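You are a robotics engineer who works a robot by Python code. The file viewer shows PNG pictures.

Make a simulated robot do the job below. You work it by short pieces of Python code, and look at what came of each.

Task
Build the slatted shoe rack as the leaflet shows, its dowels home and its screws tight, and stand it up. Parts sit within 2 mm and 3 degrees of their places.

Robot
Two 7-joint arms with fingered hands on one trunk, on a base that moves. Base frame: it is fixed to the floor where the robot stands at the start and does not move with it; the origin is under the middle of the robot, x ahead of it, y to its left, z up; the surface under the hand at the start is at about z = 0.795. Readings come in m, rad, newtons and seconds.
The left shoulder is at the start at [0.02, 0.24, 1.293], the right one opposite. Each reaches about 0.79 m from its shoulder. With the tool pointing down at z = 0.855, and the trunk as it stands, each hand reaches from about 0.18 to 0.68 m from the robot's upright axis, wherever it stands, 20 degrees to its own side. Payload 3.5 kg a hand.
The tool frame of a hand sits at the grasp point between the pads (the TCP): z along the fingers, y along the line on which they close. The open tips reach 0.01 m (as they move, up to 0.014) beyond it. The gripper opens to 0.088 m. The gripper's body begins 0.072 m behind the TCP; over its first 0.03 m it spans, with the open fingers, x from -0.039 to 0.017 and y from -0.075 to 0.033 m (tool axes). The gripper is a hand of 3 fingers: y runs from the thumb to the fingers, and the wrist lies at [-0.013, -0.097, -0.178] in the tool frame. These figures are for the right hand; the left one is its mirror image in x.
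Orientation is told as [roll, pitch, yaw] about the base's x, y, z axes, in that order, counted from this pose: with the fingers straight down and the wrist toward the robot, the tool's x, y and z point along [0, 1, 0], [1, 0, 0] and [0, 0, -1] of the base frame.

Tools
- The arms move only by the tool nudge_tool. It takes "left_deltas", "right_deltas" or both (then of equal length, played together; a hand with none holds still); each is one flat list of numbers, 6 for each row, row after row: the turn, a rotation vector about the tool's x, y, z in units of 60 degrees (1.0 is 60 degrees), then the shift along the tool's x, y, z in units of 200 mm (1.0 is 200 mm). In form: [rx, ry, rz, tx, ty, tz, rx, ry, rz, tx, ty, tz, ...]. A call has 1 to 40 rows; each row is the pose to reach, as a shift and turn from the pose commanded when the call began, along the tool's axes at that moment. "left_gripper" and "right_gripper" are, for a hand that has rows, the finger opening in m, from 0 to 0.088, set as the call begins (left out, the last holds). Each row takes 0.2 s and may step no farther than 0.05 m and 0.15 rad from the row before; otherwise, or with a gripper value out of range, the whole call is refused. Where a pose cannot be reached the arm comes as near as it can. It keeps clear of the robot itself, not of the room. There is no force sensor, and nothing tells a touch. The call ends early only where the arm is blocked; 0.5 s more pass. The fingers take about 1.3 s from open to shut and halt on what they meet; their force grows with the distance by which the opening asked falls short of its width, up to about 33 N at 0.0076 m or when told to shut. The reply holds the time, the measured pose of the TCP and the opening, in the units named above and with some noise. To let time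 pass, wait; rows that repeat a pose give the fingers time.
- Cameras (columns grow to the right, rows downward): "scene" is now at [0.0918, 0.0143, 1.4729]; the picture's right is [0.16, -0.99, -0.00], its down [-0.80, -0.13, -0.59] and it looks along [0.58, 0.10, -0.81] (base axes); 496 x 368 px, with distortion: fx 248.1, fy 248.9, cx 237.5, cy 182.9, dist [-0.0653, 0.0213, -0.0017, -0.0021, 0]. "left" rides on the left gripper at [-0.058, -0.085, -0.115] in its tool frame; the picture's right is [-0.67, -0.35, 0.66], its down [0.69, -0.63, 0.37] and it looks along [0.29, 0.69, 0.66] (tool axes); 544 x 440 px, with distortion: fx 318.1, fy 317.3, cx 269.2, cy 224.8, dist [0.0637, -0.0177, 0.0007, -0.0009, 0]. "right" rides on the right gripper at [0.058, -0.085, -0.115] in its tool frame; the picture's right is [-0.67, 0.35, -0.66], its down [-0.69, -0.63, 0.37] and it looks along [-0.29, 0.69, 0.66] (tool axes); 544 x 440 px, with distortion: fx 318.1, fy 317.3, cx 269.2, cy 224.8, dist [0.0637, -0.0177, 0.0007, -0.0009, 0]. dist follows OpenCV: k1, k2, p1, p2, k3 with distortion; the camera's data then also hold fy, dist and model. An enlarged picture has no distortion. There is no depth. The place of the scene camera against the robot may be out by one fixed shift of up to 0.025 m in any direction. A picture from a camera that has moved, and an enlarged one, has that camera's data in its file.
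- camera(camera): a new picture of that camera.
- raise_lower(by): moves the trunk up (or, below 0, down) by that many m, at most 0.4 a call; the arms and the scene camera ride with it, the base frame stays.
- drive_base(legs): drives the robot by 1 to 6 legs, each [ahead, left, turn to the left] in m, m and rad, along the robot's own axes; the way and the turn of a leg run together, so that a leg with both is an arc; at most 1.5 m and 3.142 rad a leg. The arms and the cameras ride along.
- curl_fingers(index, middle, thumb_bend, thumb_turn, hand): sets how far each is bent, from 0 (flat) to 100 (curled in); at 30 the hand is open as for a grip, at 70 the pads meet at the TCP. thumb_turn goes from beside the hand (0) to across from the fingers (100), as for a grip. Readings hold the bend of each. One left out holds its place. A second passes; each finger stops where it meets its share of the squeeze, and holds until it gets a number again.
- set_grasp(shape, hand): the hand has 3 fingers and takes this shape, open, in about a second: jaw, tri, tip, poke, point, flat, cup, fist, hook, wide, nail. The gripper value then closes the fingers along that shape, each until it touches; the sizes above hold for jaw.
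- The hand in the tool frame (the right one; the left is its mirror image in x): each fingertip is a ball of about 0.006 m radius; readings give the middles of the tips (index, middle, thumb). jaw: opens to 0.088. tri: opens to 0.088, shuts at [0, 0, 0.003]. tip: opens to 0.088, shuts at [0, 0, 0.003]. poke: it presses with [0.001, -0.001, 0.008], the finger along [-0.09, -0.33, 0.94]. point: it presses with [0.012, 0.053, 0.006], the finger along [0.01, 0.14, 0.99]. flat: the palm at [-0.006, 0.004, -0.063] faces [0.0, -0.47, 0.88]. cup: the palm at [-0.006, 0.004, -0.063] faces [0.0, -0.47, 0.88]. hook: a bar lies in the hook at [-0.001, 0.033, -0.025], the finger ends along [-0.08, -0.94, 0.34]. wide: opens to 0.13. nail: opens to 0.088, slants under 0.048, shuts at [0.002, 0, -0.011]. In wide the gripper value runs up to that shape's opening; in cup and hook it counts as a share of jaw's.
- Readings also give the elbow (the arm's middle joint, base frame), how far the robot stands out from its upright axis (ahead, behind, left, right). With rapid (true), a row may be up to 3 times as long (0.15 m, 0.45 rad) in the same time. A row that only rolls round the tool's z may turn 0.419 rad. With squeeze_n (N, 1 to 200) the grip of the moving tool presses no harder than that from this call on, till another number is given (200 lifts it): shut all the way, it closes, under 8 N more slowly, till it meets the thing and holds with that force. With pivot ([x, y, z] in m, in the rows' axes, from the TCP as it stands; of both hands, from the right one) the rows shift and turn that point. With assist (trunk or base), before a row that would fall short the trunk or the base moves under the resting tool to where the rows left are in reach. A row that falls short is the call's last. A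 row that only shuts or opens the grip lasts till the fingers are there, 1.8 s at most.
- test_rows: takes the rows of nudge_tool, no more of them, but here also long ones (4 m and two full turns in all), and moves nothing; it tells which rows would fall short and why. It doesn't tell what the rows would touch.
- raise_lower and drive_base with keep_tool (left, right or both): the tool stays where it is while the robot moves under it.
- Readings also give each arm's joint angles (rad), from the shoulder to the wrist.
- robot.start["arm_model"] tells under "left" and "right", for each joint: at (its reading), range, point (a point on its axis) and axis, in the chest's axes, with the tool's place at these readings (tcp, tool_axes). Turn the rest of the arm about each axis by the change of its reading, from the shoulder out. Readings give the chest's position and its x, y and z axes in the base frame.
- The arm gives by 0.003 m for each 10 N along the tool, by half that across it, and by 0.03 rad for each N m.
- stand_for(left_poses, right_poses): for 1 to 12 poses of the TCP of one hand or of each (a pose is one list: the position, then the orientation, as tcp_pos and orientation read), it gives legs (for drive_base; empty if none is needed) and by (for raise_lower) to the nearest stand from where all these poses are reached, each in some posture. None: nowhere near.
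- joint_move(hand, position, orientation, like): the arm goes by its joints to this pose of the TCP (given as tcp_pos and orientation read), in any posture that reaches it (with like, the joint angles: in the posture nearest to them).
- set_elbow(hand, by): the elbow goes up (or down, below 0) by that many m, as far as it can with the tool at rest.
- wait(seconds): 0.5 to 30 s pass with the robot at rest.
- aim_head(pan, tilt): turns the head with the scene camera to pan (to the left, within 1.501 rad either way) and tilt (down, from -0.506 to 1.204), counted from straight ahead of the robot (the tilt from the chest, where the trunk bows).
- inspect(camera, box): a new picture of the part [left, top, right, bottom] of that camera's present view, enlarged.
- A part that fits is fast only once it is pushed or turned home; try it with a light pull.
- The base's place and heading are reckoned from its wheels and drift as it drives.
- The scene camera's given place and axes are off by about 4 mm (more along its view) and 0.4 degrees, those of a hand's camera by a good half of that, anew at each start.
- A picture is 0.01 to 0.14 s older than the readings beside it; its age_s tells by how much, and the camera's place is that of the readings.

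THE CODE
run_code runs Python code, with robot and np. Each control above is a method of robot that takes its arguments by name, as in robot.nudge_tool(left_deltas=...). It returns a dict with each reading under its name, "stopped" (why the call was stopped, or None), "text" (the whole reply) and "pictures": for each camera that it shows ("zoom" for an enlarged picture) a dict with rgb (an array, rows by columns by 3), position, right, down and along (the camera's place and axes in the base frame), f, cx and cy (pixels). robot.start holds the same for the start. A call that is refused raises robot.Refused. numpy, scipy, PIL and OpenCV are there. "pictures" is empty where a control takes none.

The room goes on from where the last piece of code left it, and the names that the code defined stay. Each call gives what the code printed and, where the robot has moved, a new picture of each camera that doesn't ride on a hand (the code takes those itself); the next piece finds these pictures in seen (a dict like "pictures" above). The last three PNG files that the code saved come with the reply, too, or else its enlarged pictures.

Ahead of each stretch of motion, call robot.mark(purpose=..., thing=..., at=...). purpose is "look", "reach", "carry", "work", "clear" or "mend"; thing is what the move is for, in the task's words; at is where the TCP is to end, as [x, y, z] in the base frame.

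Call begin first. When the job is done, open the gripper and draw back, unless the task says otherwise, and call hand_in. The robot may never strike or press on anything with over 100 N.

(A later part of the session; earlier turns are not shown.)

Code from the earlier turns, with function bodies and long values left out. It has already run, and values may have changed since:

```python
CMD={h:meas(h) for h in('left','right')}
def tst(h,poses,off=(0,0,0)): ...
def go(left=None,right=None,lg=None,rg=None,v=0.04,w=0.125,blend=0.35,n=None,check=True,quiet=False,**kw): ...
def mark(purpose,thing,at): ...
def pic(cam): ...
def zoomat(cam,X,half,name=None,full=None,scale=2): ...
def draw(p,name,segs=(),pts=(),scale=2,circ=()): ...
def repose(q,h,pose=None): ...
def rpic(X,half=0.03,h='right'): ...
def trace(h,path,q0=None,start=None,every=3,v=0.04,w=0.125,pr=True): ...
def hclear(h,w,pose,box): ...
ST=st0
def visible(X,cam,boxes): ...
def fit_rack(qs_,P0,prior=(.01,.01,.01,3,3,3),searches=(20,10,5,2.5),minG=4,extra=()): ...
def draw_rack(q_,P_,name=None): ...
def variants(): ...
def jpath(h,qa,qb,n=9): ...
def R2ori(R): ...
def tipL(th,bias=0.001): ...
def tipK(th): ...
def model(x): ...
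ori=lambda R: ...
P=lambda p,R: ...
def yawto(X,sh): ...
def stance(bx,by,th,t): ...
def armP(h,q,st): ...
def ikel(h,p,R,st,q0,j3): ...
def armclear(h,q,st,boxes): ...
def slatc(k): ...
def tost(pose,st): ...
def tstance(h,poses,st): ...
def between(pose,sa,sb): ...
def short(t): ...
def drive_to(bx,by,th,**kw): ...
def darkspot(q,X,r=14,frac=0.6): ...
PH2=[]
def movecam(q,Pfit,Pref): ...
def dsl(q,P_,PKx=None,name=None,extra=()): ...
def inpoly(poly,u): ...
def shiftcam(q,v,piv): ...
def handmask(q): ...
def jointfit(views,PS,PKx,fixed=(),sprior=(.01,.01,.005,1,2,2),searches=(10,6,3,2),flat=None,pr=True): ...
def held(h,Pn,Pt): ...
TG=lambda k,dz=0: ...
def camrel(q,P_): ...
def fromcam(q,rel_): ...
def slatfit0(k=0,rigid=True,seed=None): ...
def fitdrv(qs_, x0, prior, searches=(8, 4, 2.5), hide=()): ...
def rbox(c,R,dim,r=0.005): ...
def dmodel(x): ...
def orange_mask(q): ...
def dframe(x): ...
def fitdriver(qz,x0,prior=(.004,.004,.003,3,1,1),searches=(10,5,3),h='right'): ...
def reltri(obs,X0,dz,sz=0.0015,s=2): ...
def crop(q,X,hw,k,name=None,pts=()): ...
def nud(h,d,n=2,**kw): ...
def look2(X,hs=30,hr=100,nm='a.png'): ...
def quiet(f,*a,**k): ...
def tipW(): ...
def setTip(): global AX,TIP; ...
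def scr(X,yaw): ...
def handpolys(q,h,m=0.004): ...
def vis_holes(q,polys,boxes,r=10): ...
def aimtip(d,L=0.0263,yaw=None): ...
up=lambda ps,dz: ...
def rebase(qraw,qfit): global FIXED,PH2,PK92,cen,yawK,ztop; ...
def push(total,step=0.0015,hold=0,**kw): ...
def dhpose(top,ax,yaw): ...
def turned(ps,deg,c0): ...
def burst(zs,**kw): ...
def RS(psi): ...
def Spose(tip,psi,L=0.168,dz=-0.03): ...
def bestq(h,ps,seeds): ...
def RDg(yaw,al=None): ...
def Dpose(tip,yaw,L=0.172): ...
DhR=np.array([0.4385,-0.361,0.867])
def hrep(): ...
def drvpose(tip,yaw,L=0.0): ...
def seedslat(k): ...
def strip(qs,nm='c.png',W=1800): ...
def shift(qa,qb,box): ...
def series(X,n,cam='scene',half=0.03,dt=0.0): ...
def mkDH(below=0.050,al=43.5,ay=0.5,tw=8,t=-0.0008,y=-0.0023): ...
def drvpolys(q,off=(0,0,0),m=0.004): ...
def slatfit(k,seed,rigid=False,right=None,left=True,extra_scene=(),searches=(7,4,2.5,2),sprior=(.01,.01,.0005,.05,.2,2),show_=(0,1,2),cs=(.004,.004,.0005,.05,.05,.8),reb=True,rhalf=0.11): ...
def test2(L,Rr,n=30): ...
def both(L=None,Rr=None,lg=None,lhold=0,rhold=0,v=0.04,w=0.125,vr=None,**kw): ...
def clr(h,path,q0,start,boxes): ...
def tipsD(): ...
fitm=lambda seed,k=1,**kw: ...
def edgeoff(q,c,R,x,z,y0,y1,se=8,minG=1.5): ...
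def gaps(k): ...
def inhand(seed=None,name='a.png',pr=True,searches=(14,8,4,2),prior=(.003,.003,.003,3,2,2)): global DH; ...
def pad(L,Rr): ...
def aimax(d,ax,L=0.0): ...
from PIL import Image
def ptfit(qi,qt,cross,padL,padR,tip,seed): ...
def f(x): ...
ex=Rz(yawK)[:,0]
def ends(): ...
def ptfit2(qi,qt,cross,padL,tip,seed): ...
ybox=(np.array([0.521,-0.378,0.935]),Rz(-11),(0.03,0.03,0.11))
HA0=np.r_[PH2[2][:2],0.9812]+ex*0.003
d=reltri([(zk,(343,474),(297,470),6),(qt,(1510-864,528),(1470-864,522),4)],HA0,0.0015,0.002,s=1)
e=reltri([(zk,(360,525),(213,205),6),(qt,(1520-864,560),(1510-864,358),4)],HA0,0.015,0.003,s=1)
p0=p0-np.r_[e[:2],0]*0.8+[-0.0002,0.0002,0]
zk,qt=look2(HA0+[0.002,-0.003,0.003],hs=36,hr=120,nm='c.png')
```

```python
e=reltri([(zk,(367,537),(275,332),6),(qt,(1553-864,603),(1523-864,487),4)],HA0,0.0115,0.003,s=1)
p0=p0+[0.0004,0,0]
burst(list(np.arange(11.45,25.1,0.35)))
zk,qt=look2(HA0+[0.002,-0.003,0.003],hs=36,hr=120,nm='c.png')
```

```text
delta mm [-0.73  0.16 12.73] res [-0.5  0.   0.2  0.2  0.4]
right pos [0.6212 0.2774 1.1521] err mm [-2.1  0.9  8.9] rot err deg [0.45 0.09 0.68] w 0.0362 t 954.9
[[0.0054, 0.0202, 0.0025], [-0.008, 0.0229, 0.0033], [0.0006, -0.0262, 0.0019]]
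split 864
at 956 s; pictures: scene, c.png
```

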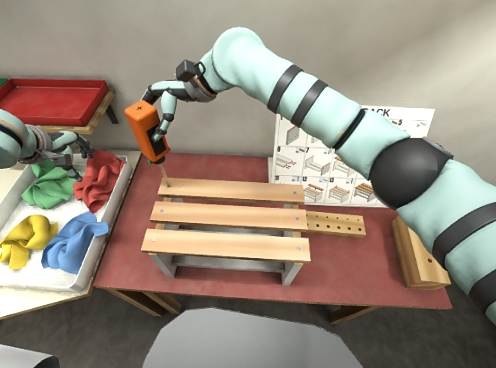

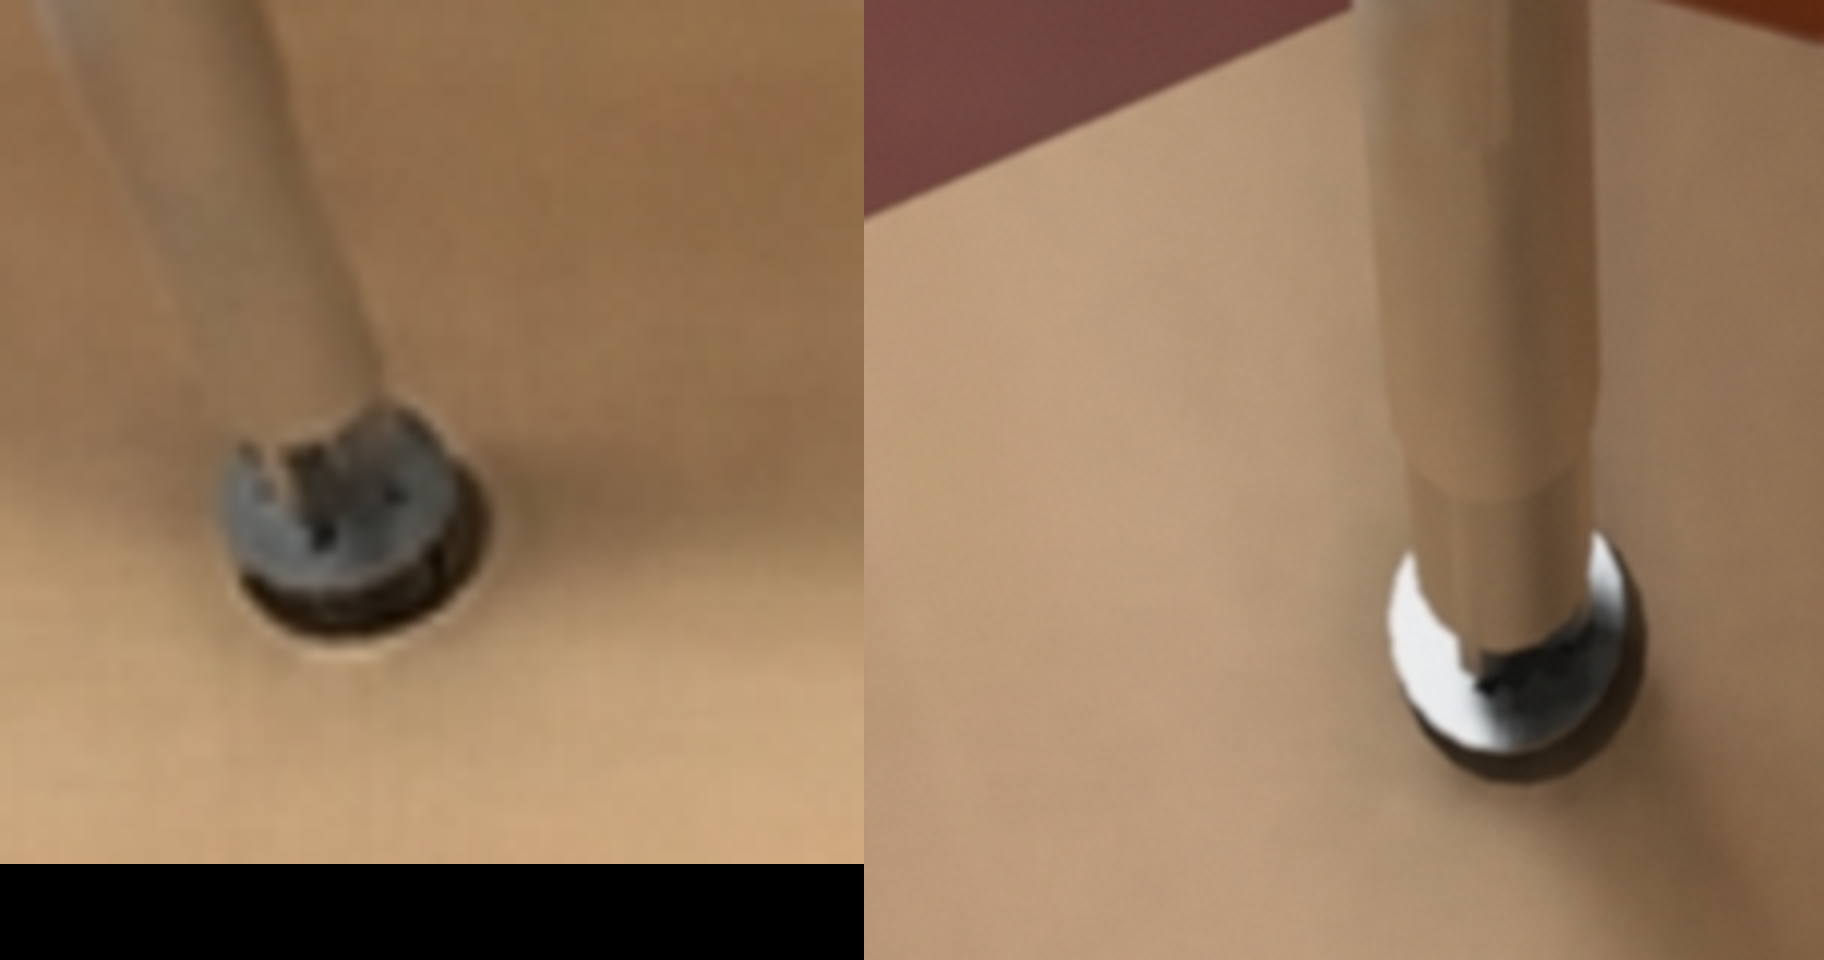

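```python
tk=series(HA0,3,dt=.35)
burst(list(np.arange(25.2,30.6,0.35))+[30.6,30.6])
qs_=tk(); strip([crop(q,HA0,22,10) for q in qs_]); print(robot.camera(camera='scene')['text'][:80])
```

```text
right pos [0.6199 0.2768 1.1467] err mm [-3.4  0.3  9. ] rot err deg [0.33 0.14 0.85] w 0.0365 t 961.6
[[0.0057, 0.0221, 0.0026], [-0.0099, 0.0241, 0.003], [0.0006, -0.0262, 0.0019]]
taken
at 962 s; pictures: scene, c.png
```

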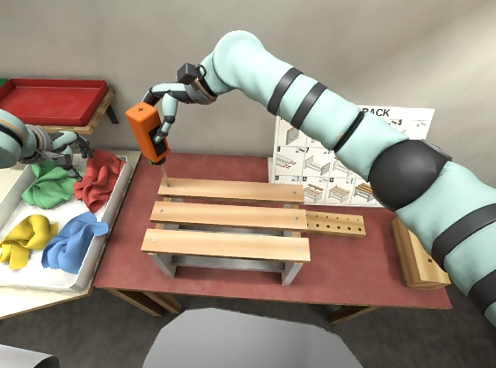

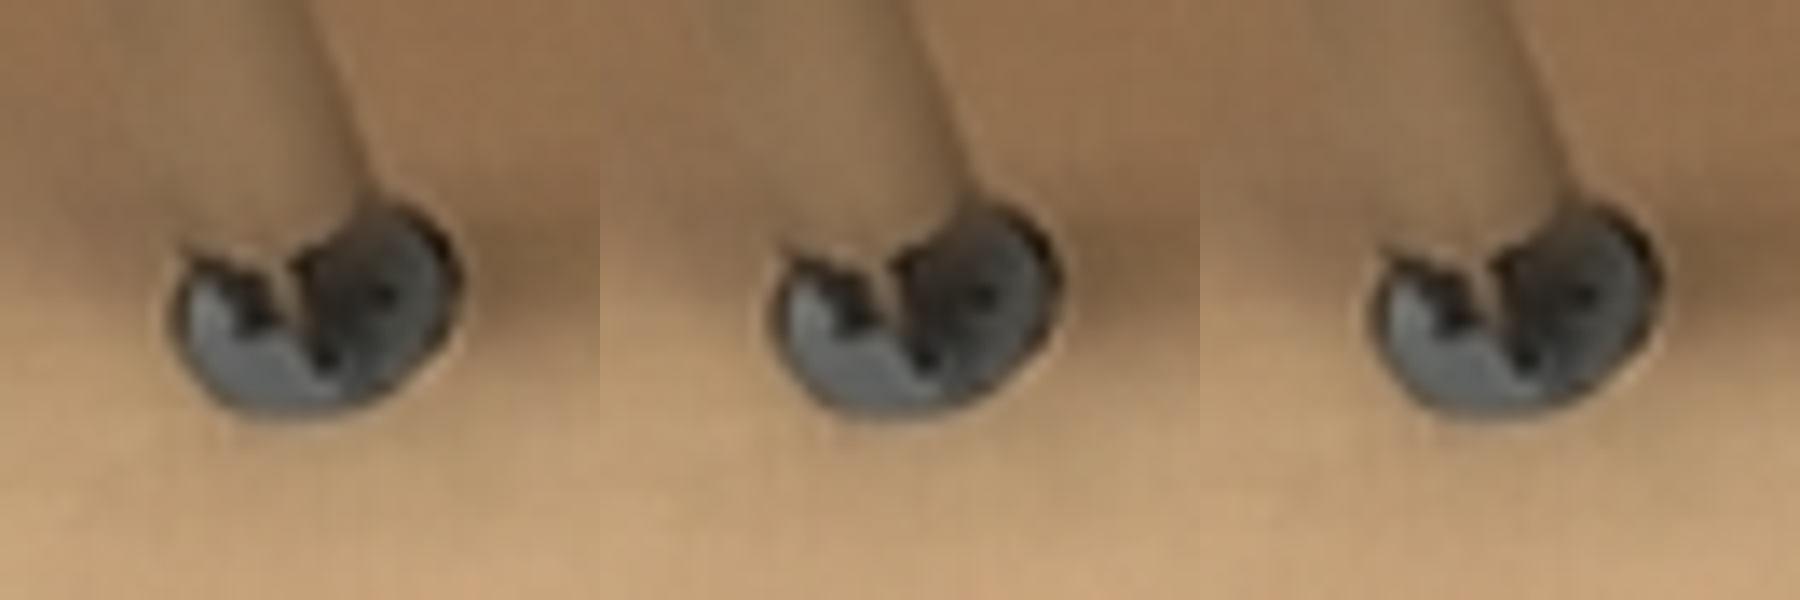

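```python
q0=qs_[-1]
burst([31.3,32,32.6,32.6,32.6])
qs_=tk(); strip([crop(q,HA0,22,10) for q in [q0]+qs_[::2]])
```

```text
right pos [0.6198 0.2765 1.1468] err mm [-3.5  0.  11.1] rot err deg [0.57 0.12 1.08] w 0.0365 t 962.7
[[0.0057, 0.0213, 0.004], [-0.0099, 0.0241, 0.003], [-0.0011, -0.027, 0.0021]]
at 963 s; pictures: scene, c.png
```

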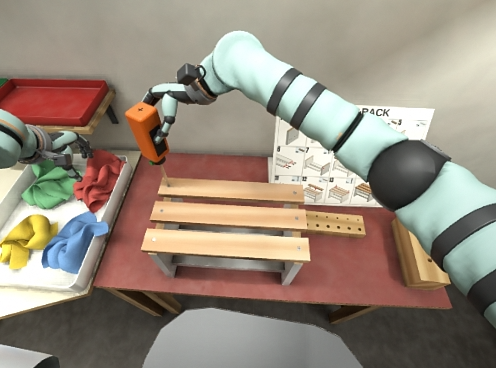

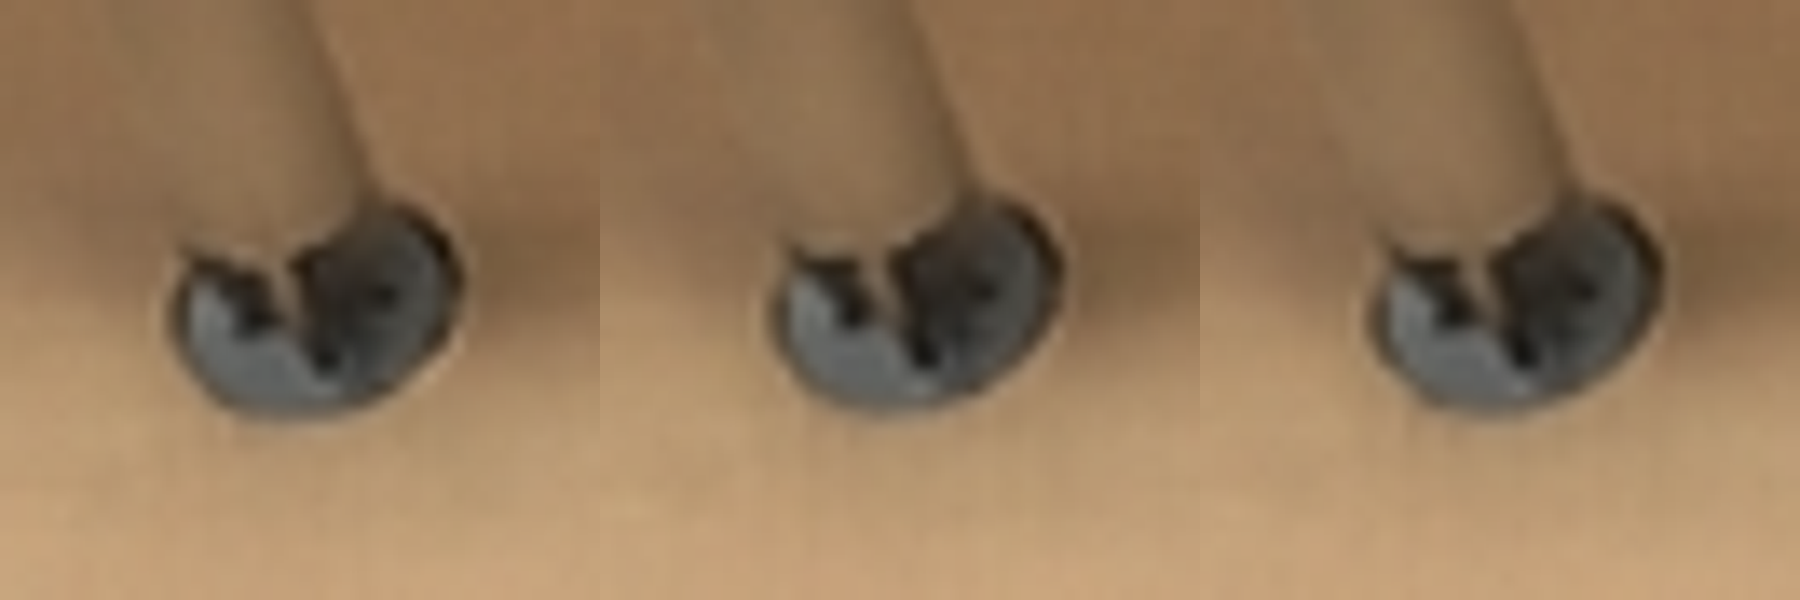

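```python
mark('clear','screw 6: lift the bit off',p0+[0,0,0.004])
burst([27.6,22.6]); burst([21.6,18.6,12.6,4.6,-3.4],squeeze_n=16)
qi=inhand(seed=mkDH(0.055,44,0.5,8,t=-0.002),searches=(16,10,6,3,2)); hrep()
ends()
H6=[np.r_[PH2[i][:2],0.9812]+(ex*0.003 if i<3 else 0) for i in range(6)]
ims=[crop(zoomat('scene',X,0.03),X,30,10) for X in H6]
M=Image.new('RGB',(1800,1200)); [M.paste(Image.fromarray(q['rgb']),((i%3)*600,(i//3)*600)) for i,q in enumerate(ims)]; M.save('c.png')
```

```text
right pos [0.6223 0.2777 1.1482] err mm [-1.   1.2  2.5] rot err deg [0.04 0.12 0.51] w 0.0352 t 963.8
[[0.0046, 0.0219, 0.0037], [-0.0093, 0.0235, 0.0042], [-0.0021, -0.0277, 0.0023]]
right pos [0.6213 0.2774 1.1715] err mm [-2.   0.9 -0.2] rot err deg [-0.04  0.05  0.22] w 0.0351 t 965.3
[[0.0047, 0.0211, 0.0032], [-0.0096, 0.0247, 0.0033], [-0.0024, -0.0273, 0.0024]]
  inliers [[(110, 112), (24, 24)]]
965.3 pinch below top 50.3 off t,y [-2.8 -3.4] alpha 44.59 ay 1.88 twist 8.5 tip [-124.6    2.2  124.4] world tilt [1.25 0.81]
A [2.44 2.97 2.84] rear vs others 0.14
B [0.   0.22 0.08] rear vs others -0.02
at 965 s; pictures: scene, a.png, c.png
```

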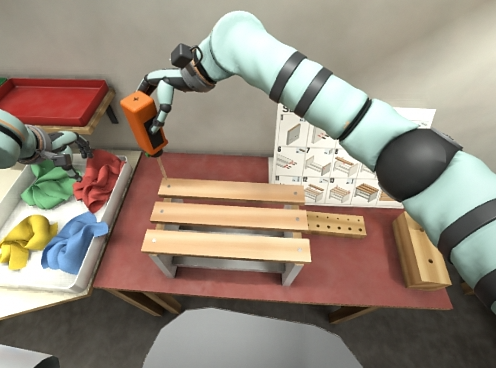

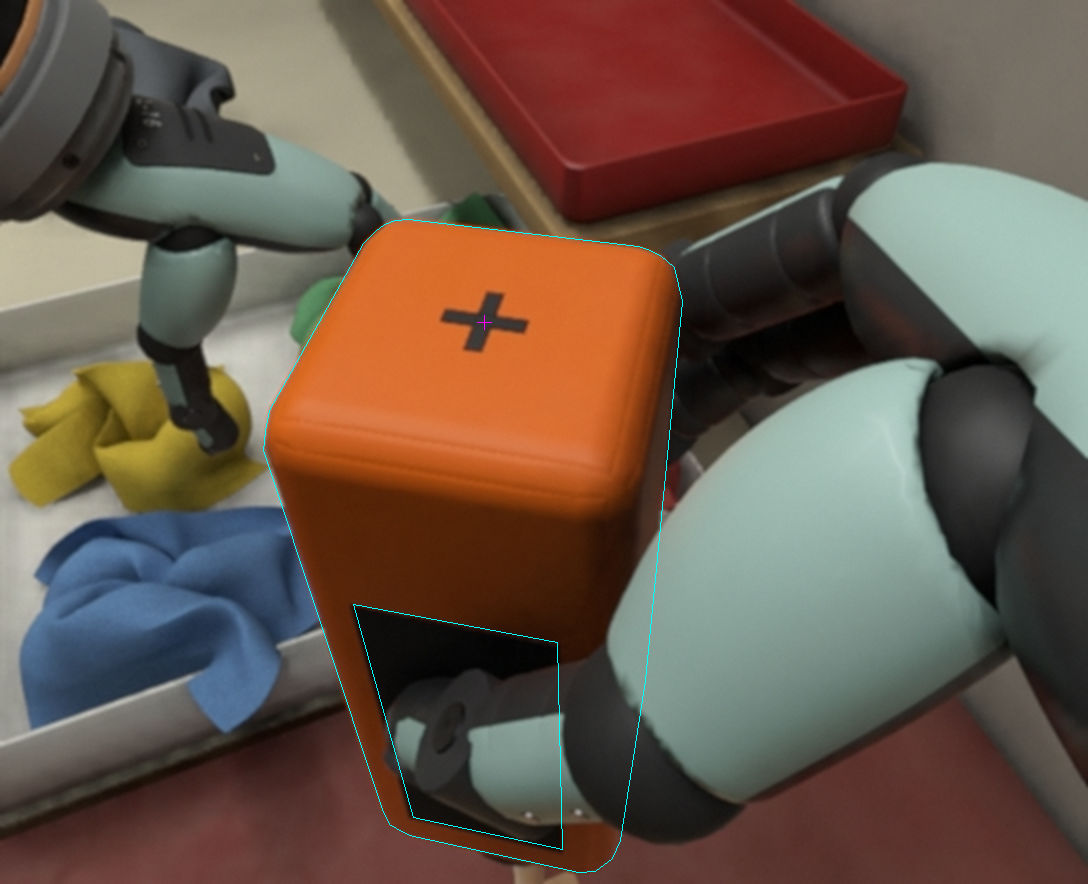

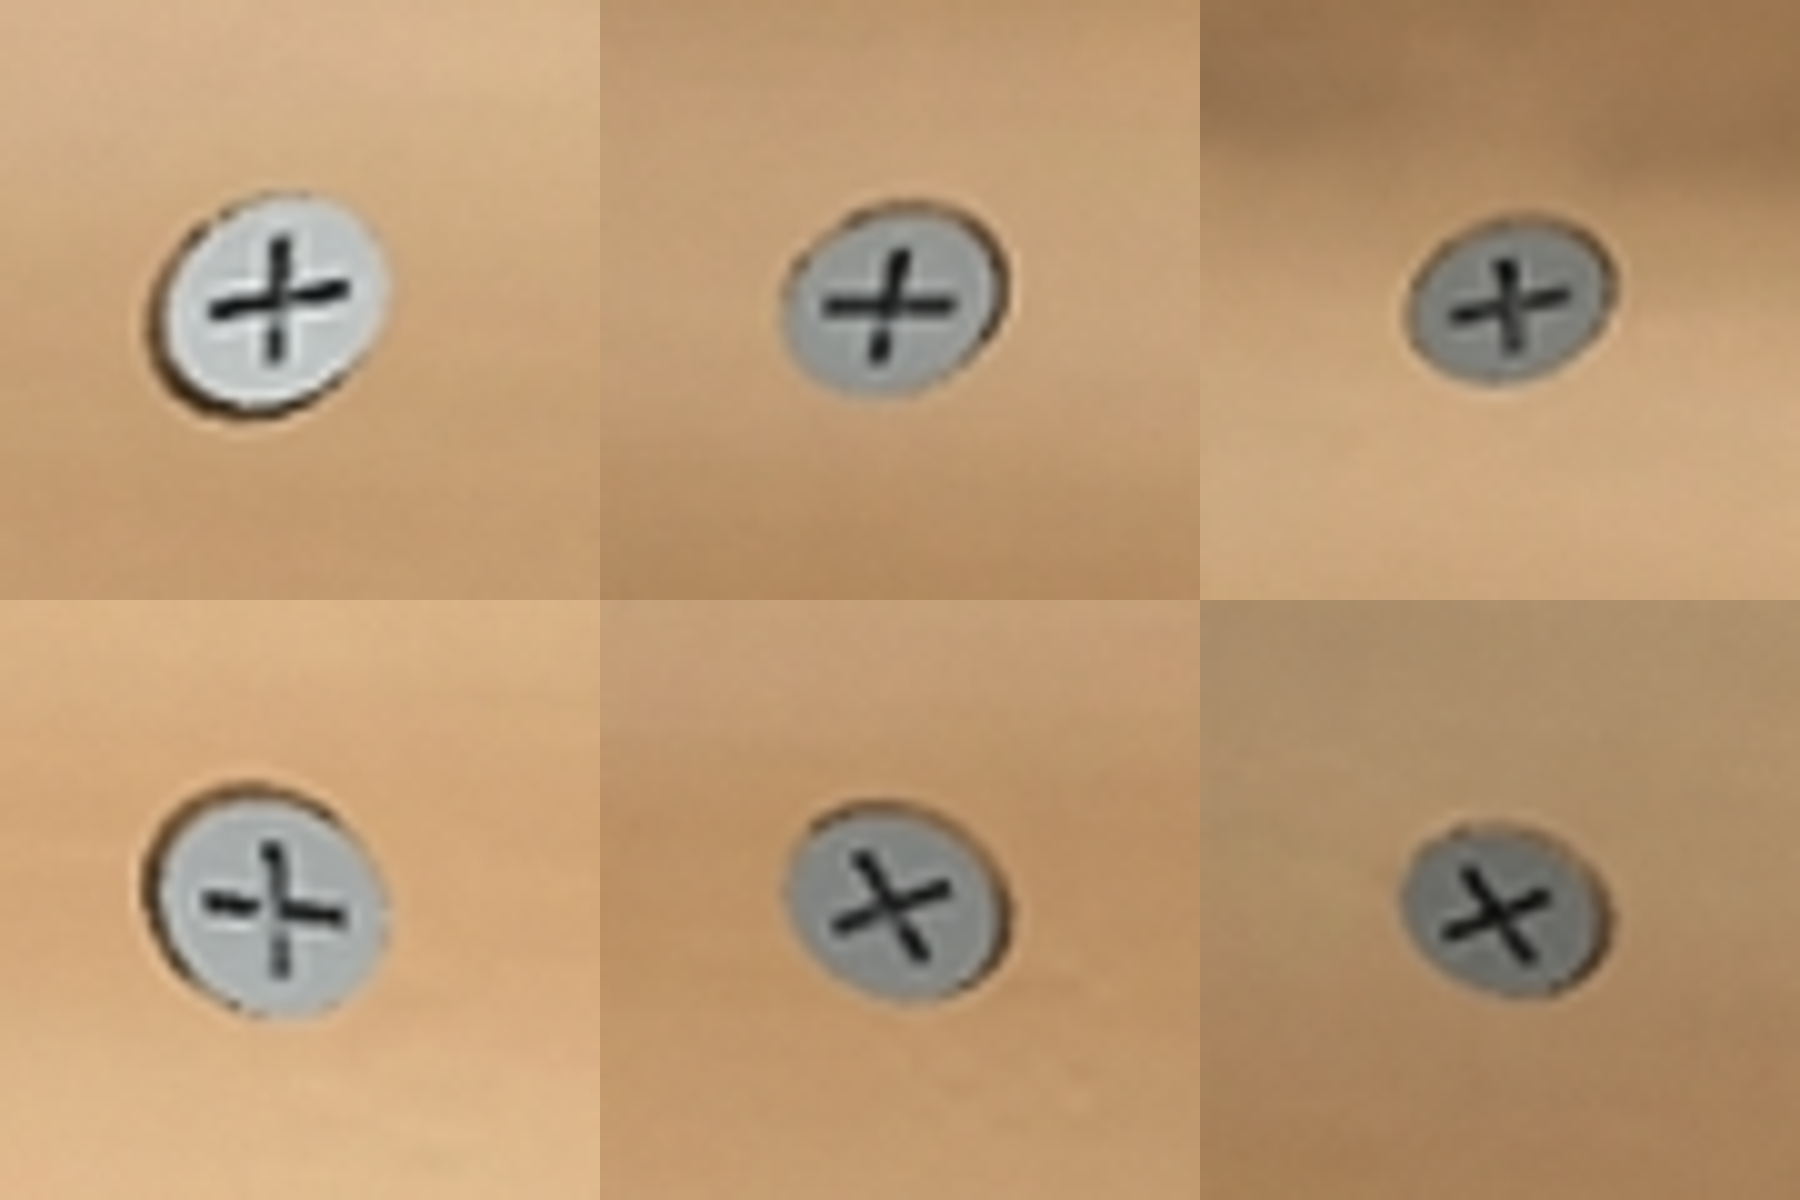

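```python
q=repose(pic('right'),'right'); draw(q,'a.png',pts=H6)
path=[drvpose((0.61,0.21,1.02),39),drvpose([0.575,-0.06,1.02],32),drvpose([0.53,-0.19,0.965],18),drvpose([0.475,-0.29,0.912],-3),drvpose(DhR+[-0.002,0,0.014],-17)]
qe,rows=trace('right',path,every=3,v=0.033); print(tst('right',rows+[up(rows[-1],-0.04),up(rows[-1],-0.083)]))
print(min(hclear('right',0.036,ps,ybox) for ps in rows), hclear('right',0.068,up(rows[-1],-0.081),ybox))
```

```text
0 [0.622 0.267 1.176] [ 1.35  0.08 -0.86  1.13  1.92 -1.18  0.76] elbow [ 0.45 -0.11  1.23] 
3 [0.608 0.185 1.196] [ 1.28  0.33 -0.83  1.41  1.99 -1.26  0.88] elbow [ 0.44 -0.19  1.23] 
6 [0.596 0.09  1.196] [ 1.16  0.58 -0.76  1.61  2.08 -1.31  0.88] elbow [ 0.4  -0.26  1.22] 
9 [ 0.584 -0.006  1.196] [ 1.03  0.8  -0.66  1.7   2.23 -1.38  0.8 ] elbow [ 0.36 -0.32  1.22] 
12 [ 0.563 -0.098  1.178] [ 0.84  1.01 -0.53  1.76  2.32 -1.39  0.7 ] elbow [ 0.29 -0.37  1.21] 
15 [ 0.533 -0.182  1.142] [ 0.54  1.18 -0.36  1.81  2.34 -1.3   0.57] elbow [ 0.21 -0.4   1.21] 
18 [ 0.494 -0.261  1.103] [ 0.12  1.31 -0.11  1.86  2.3  -1.09  0.44] elbow [ 0.12 -0.41  1.22] 
21 [ 0.453 -0.338  1.067] [-0.27  1.3   0.14  1.83  2.27 -0.93  0.34] elbow [ 0.05 -0.4   1.22] 
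23 [ 0.44  -0.361  1.057] [-0.35  1.28  0.2   1.8   2.26 -0.91  0.32] elbow [ 0.04 -0.39  1.21] 
max joint step 0.15
every row is in reach
(66, 10) (18, 3)
at 965 s; pictures: scene, a.png
```

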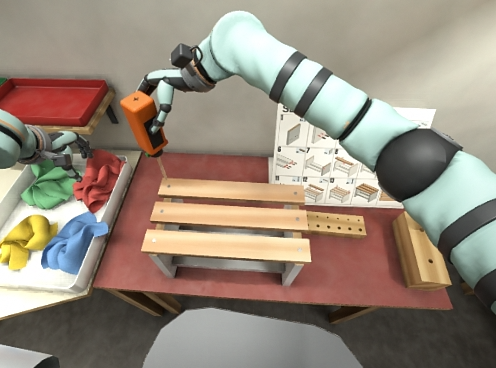

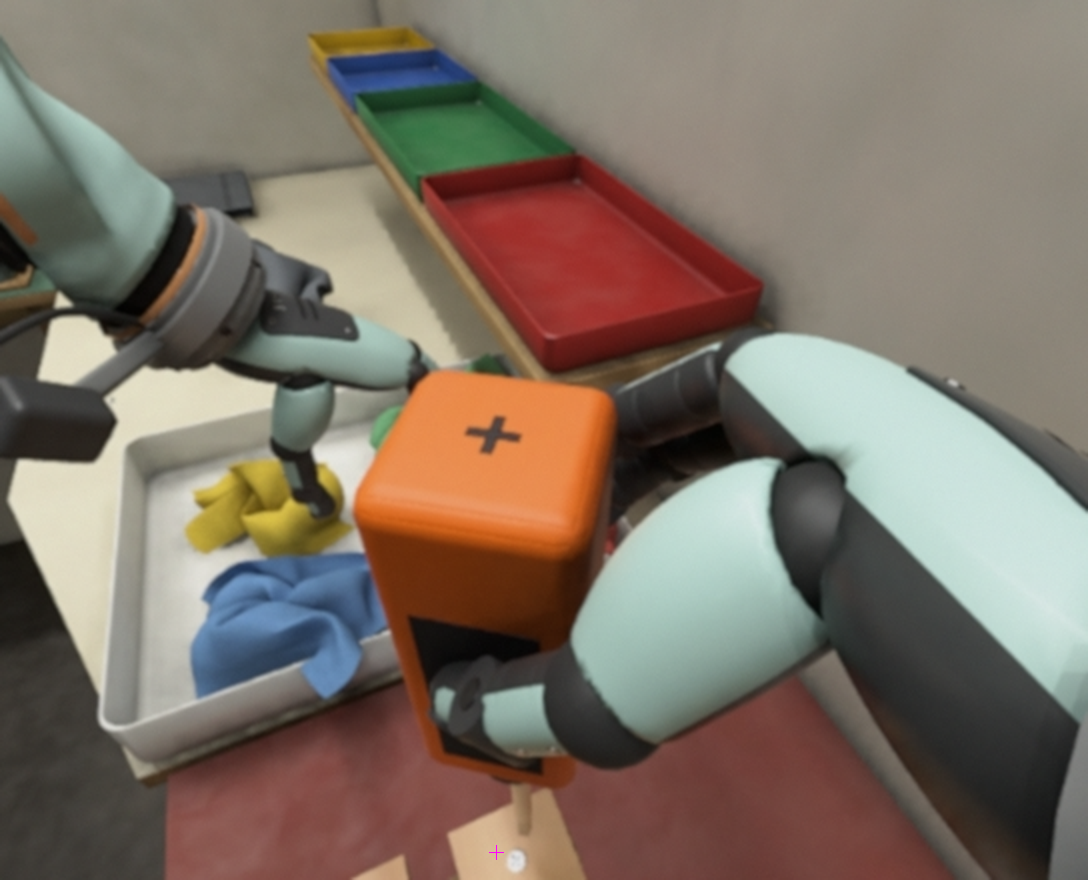

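```python
pth1=[drvpose((0.61,0.21,1.018),39),drvpose([0.578,-0.06,1.02],32)]
mark('carry','cordless screwdriver back toward its stand',pth1[-1][0])
go(right=pth1,v=0.033)
q=repose(pic('right'),'right'); draw(q,'a.png',pts=H6)
ims=[]
for X in H6:
    X2=X+np.array([0.007,-0.005,-0.005]); z=rpic(X2,0.02); ims.append(crop(z,X2,75,4))
M=Image.new('RGB',(1800,1200)); [M.paste(Image.fromarray(q['rgb']),((i%3)*600,(i//3)*600)) for i,q in enumerate(ims)]; M.save('c.png')
```

```text
right pos [ 0.5804 -0.0572  1.1978] err mm [ 0.1 -0.2  1.8] rot err deg [ 0.09 -0.06  0.59] w 0.0352 t 969.0
at 969 s; pictures: scene, a.png, c.png
```

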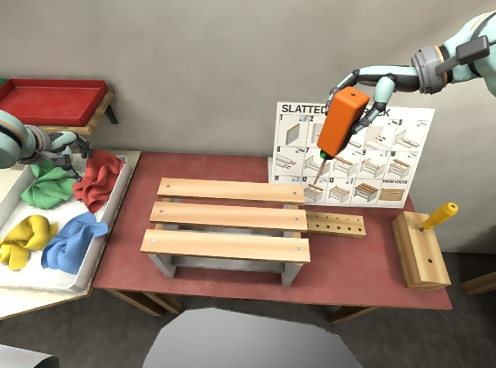

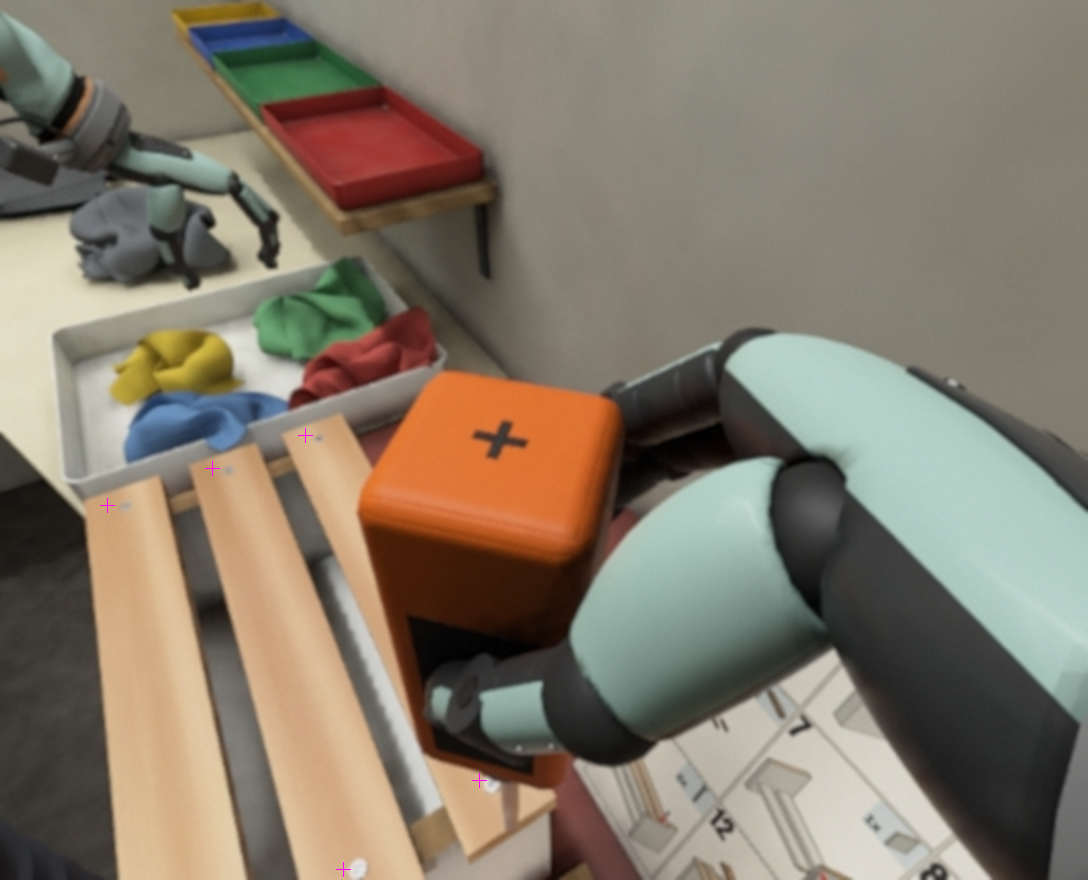

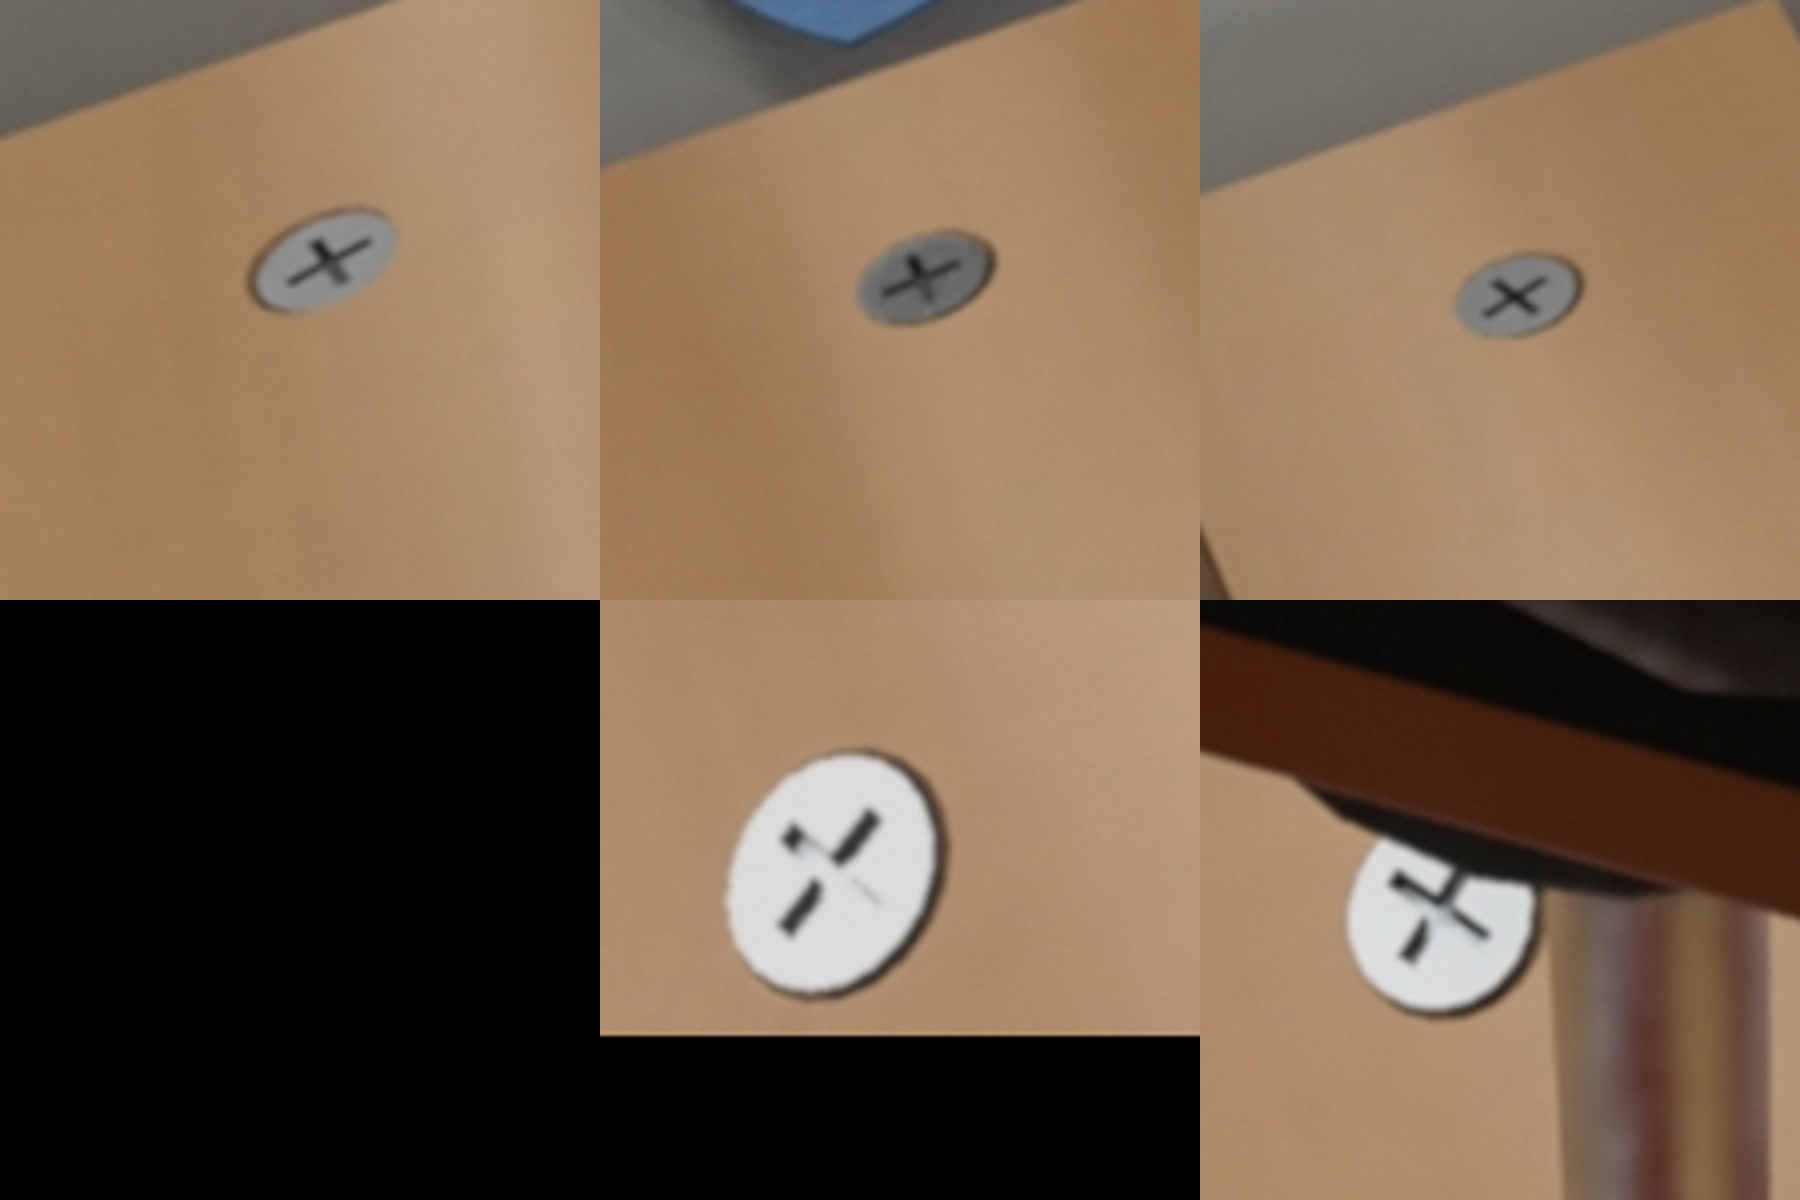

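```python
qi=inhand(searches=(10,5,3,2)); hrep()
path=[drvpose([0.535,-0.18,0.975],19),drvpose([0.475,-0.29,0.912],-3),drvpose(DhR+[-0.002,0,0.014],-17)]
mark('carry','cordless screwdriver back into its stand',path[-1][0])
go(right=path,v=0.03); print(np.round(ST['right_joint angles'],2),ST['right_fingertips'])
qi=inhand(searches=(14,8,5,3,2)); hrep(); zk,qt=look2(DhR+[-0.002,0,0.008],hs=50,hr=112,nm='c.png')
```

```text
inliers [[(114, 114)]]
969.0 pinch below top 48.9 off t,y [-1.9 -2.9] alpha 42.79 ay 1.39 twist 6.5 tip [-121.     1.4  129.8] world tilt [-1.36  1.26]
right pos [ 0.4414 -0.3606  1.0578] err mm [ 1.9  0.7 -0.6] rot err deg [-0.04  0.06  0.51] w 0.0351 t 972.8
[-0.35  1.3   0.2   1.82  2.22 -0.89  0.33] [[0.006, 0.0217, 0.0045], [-0.0086, 0.0243, 0.0048], [-0.0025, -0.0265, 0.0019]]
  inliers [[(127, 127), (16, 21)]]
972.8 pinch below top 48.9 off t,y [-2.5 -3.3] alpha 43.22 ay 1.84 twist 7.4 tip [-122.4    2.3  128.5] world tilt [ 0.31 -0.54]
split 900
at 973 s; pictures: scene, a.png, c.png
```

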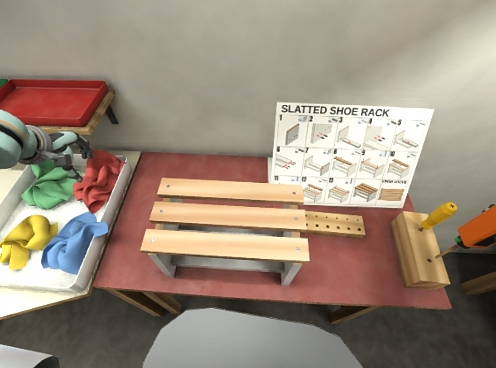

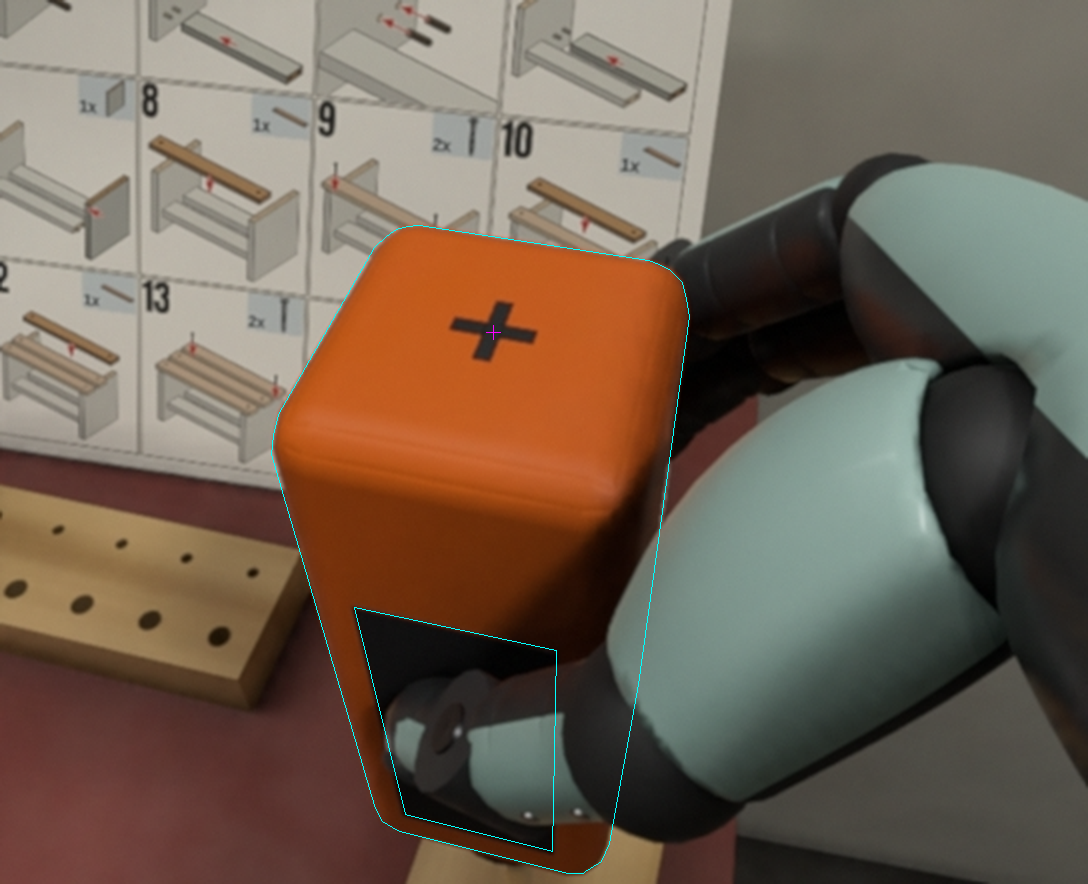

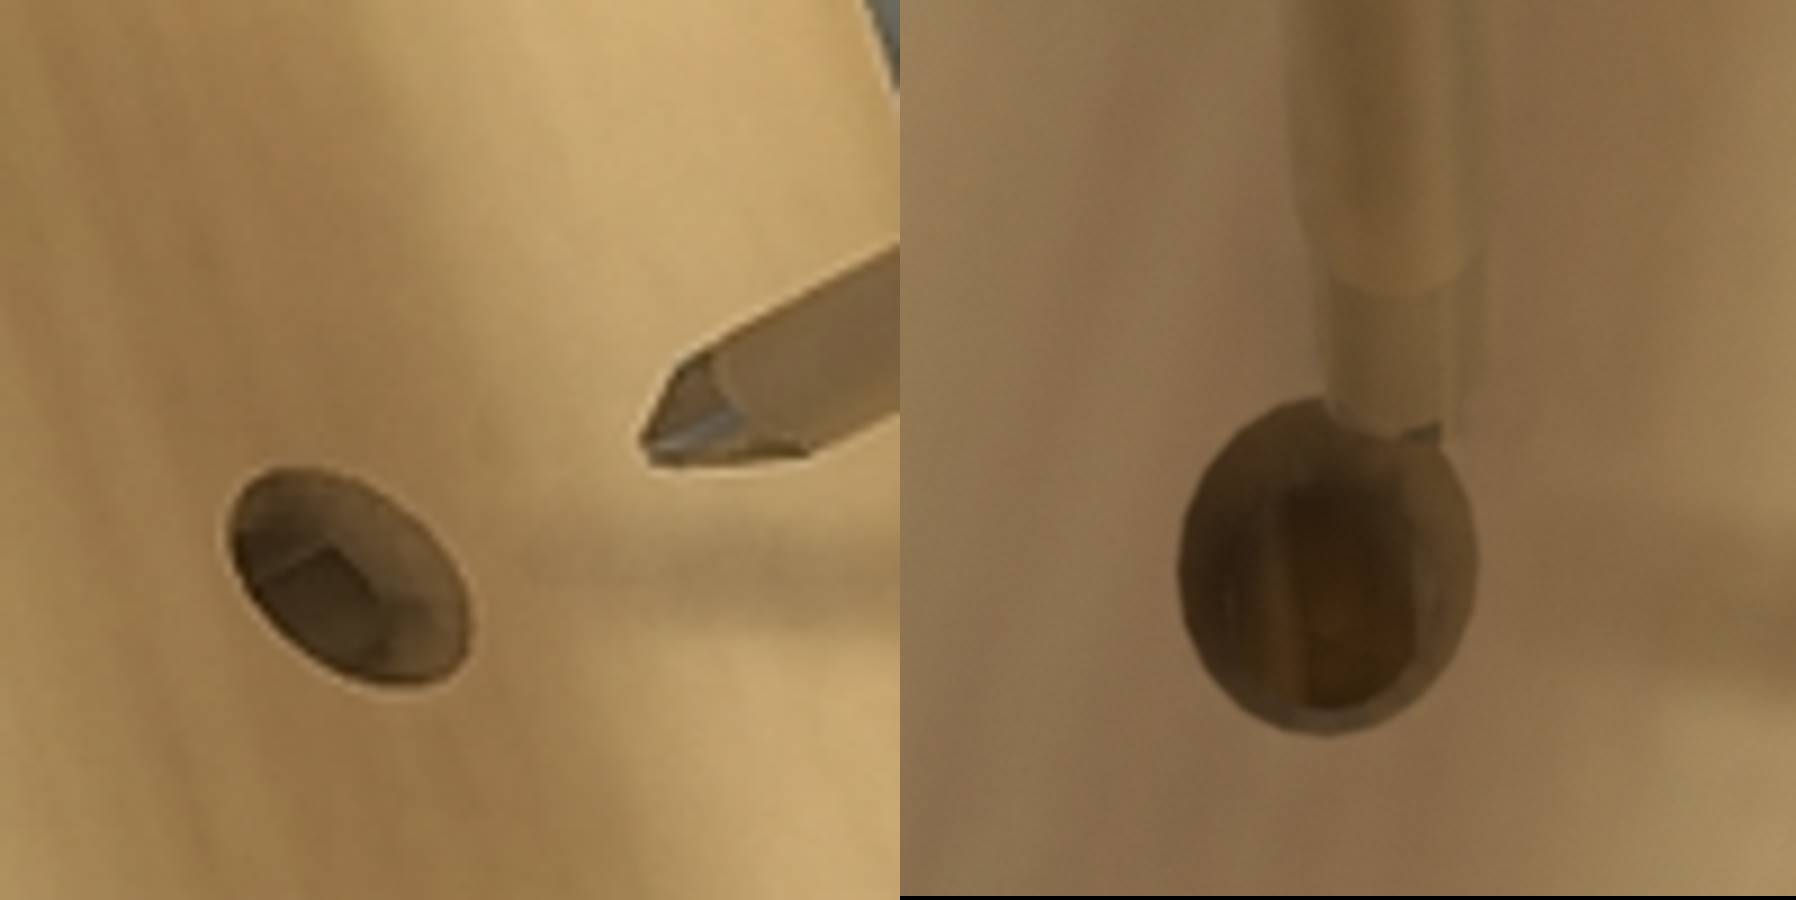

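```python
dl=reltri([(zk,(350,577),(650,452),5),(qt,(428,567),(497,418),6)],DhR,0.017,sz=0.003,s=1)
P1=aimtip([-dl[0],-dl[1],-0.008],L=0); zt=tipW()[2]; print(zt)
Pend=(P1[0]-[0,0,zt-0.008-0.7995],P1[1])
mark('carry','cordless screwdriver into its stand',Pend[0])
go(right=[P1,(P1[0]-[0,0,0.032],P1[1]),Pend],v=0.016)
qi=inhand(searches=(10,5,3,2)); hrep(); zoomat('scene',[0.44,-0.36,0.95],0.13,'b.png'); print(ST['right_fingertips'])
```

```text
delta mm [-0.1  -2.63 18.4 ] res [-0.   0.1  0.  -0.1  0.5]
0.8809532803616146
right pos [ 0.4409 -0.3588  0.9773] err mm [0.4 1.5 0.3] rot err deg [0.04 0.4  0.27] w 0.0358 t 974.8
  inliers [[(69, 69), (11, 12)]]
974.8 pinch below top 52.3 off t,y [-1.3 -2.3] alpha 43.48 ay 2.81 twist 4.7 tip [-119.7    6.1  126.2] world tilt [ 0.85 -0.54]
[[0.0053, 0.0222, 0.0043], [-0.0086, 0.0243, 0.0048], [-0.0021, -0.0267, 0.0017]]
at 975 s; pictures: scene, a.png, b.png
```

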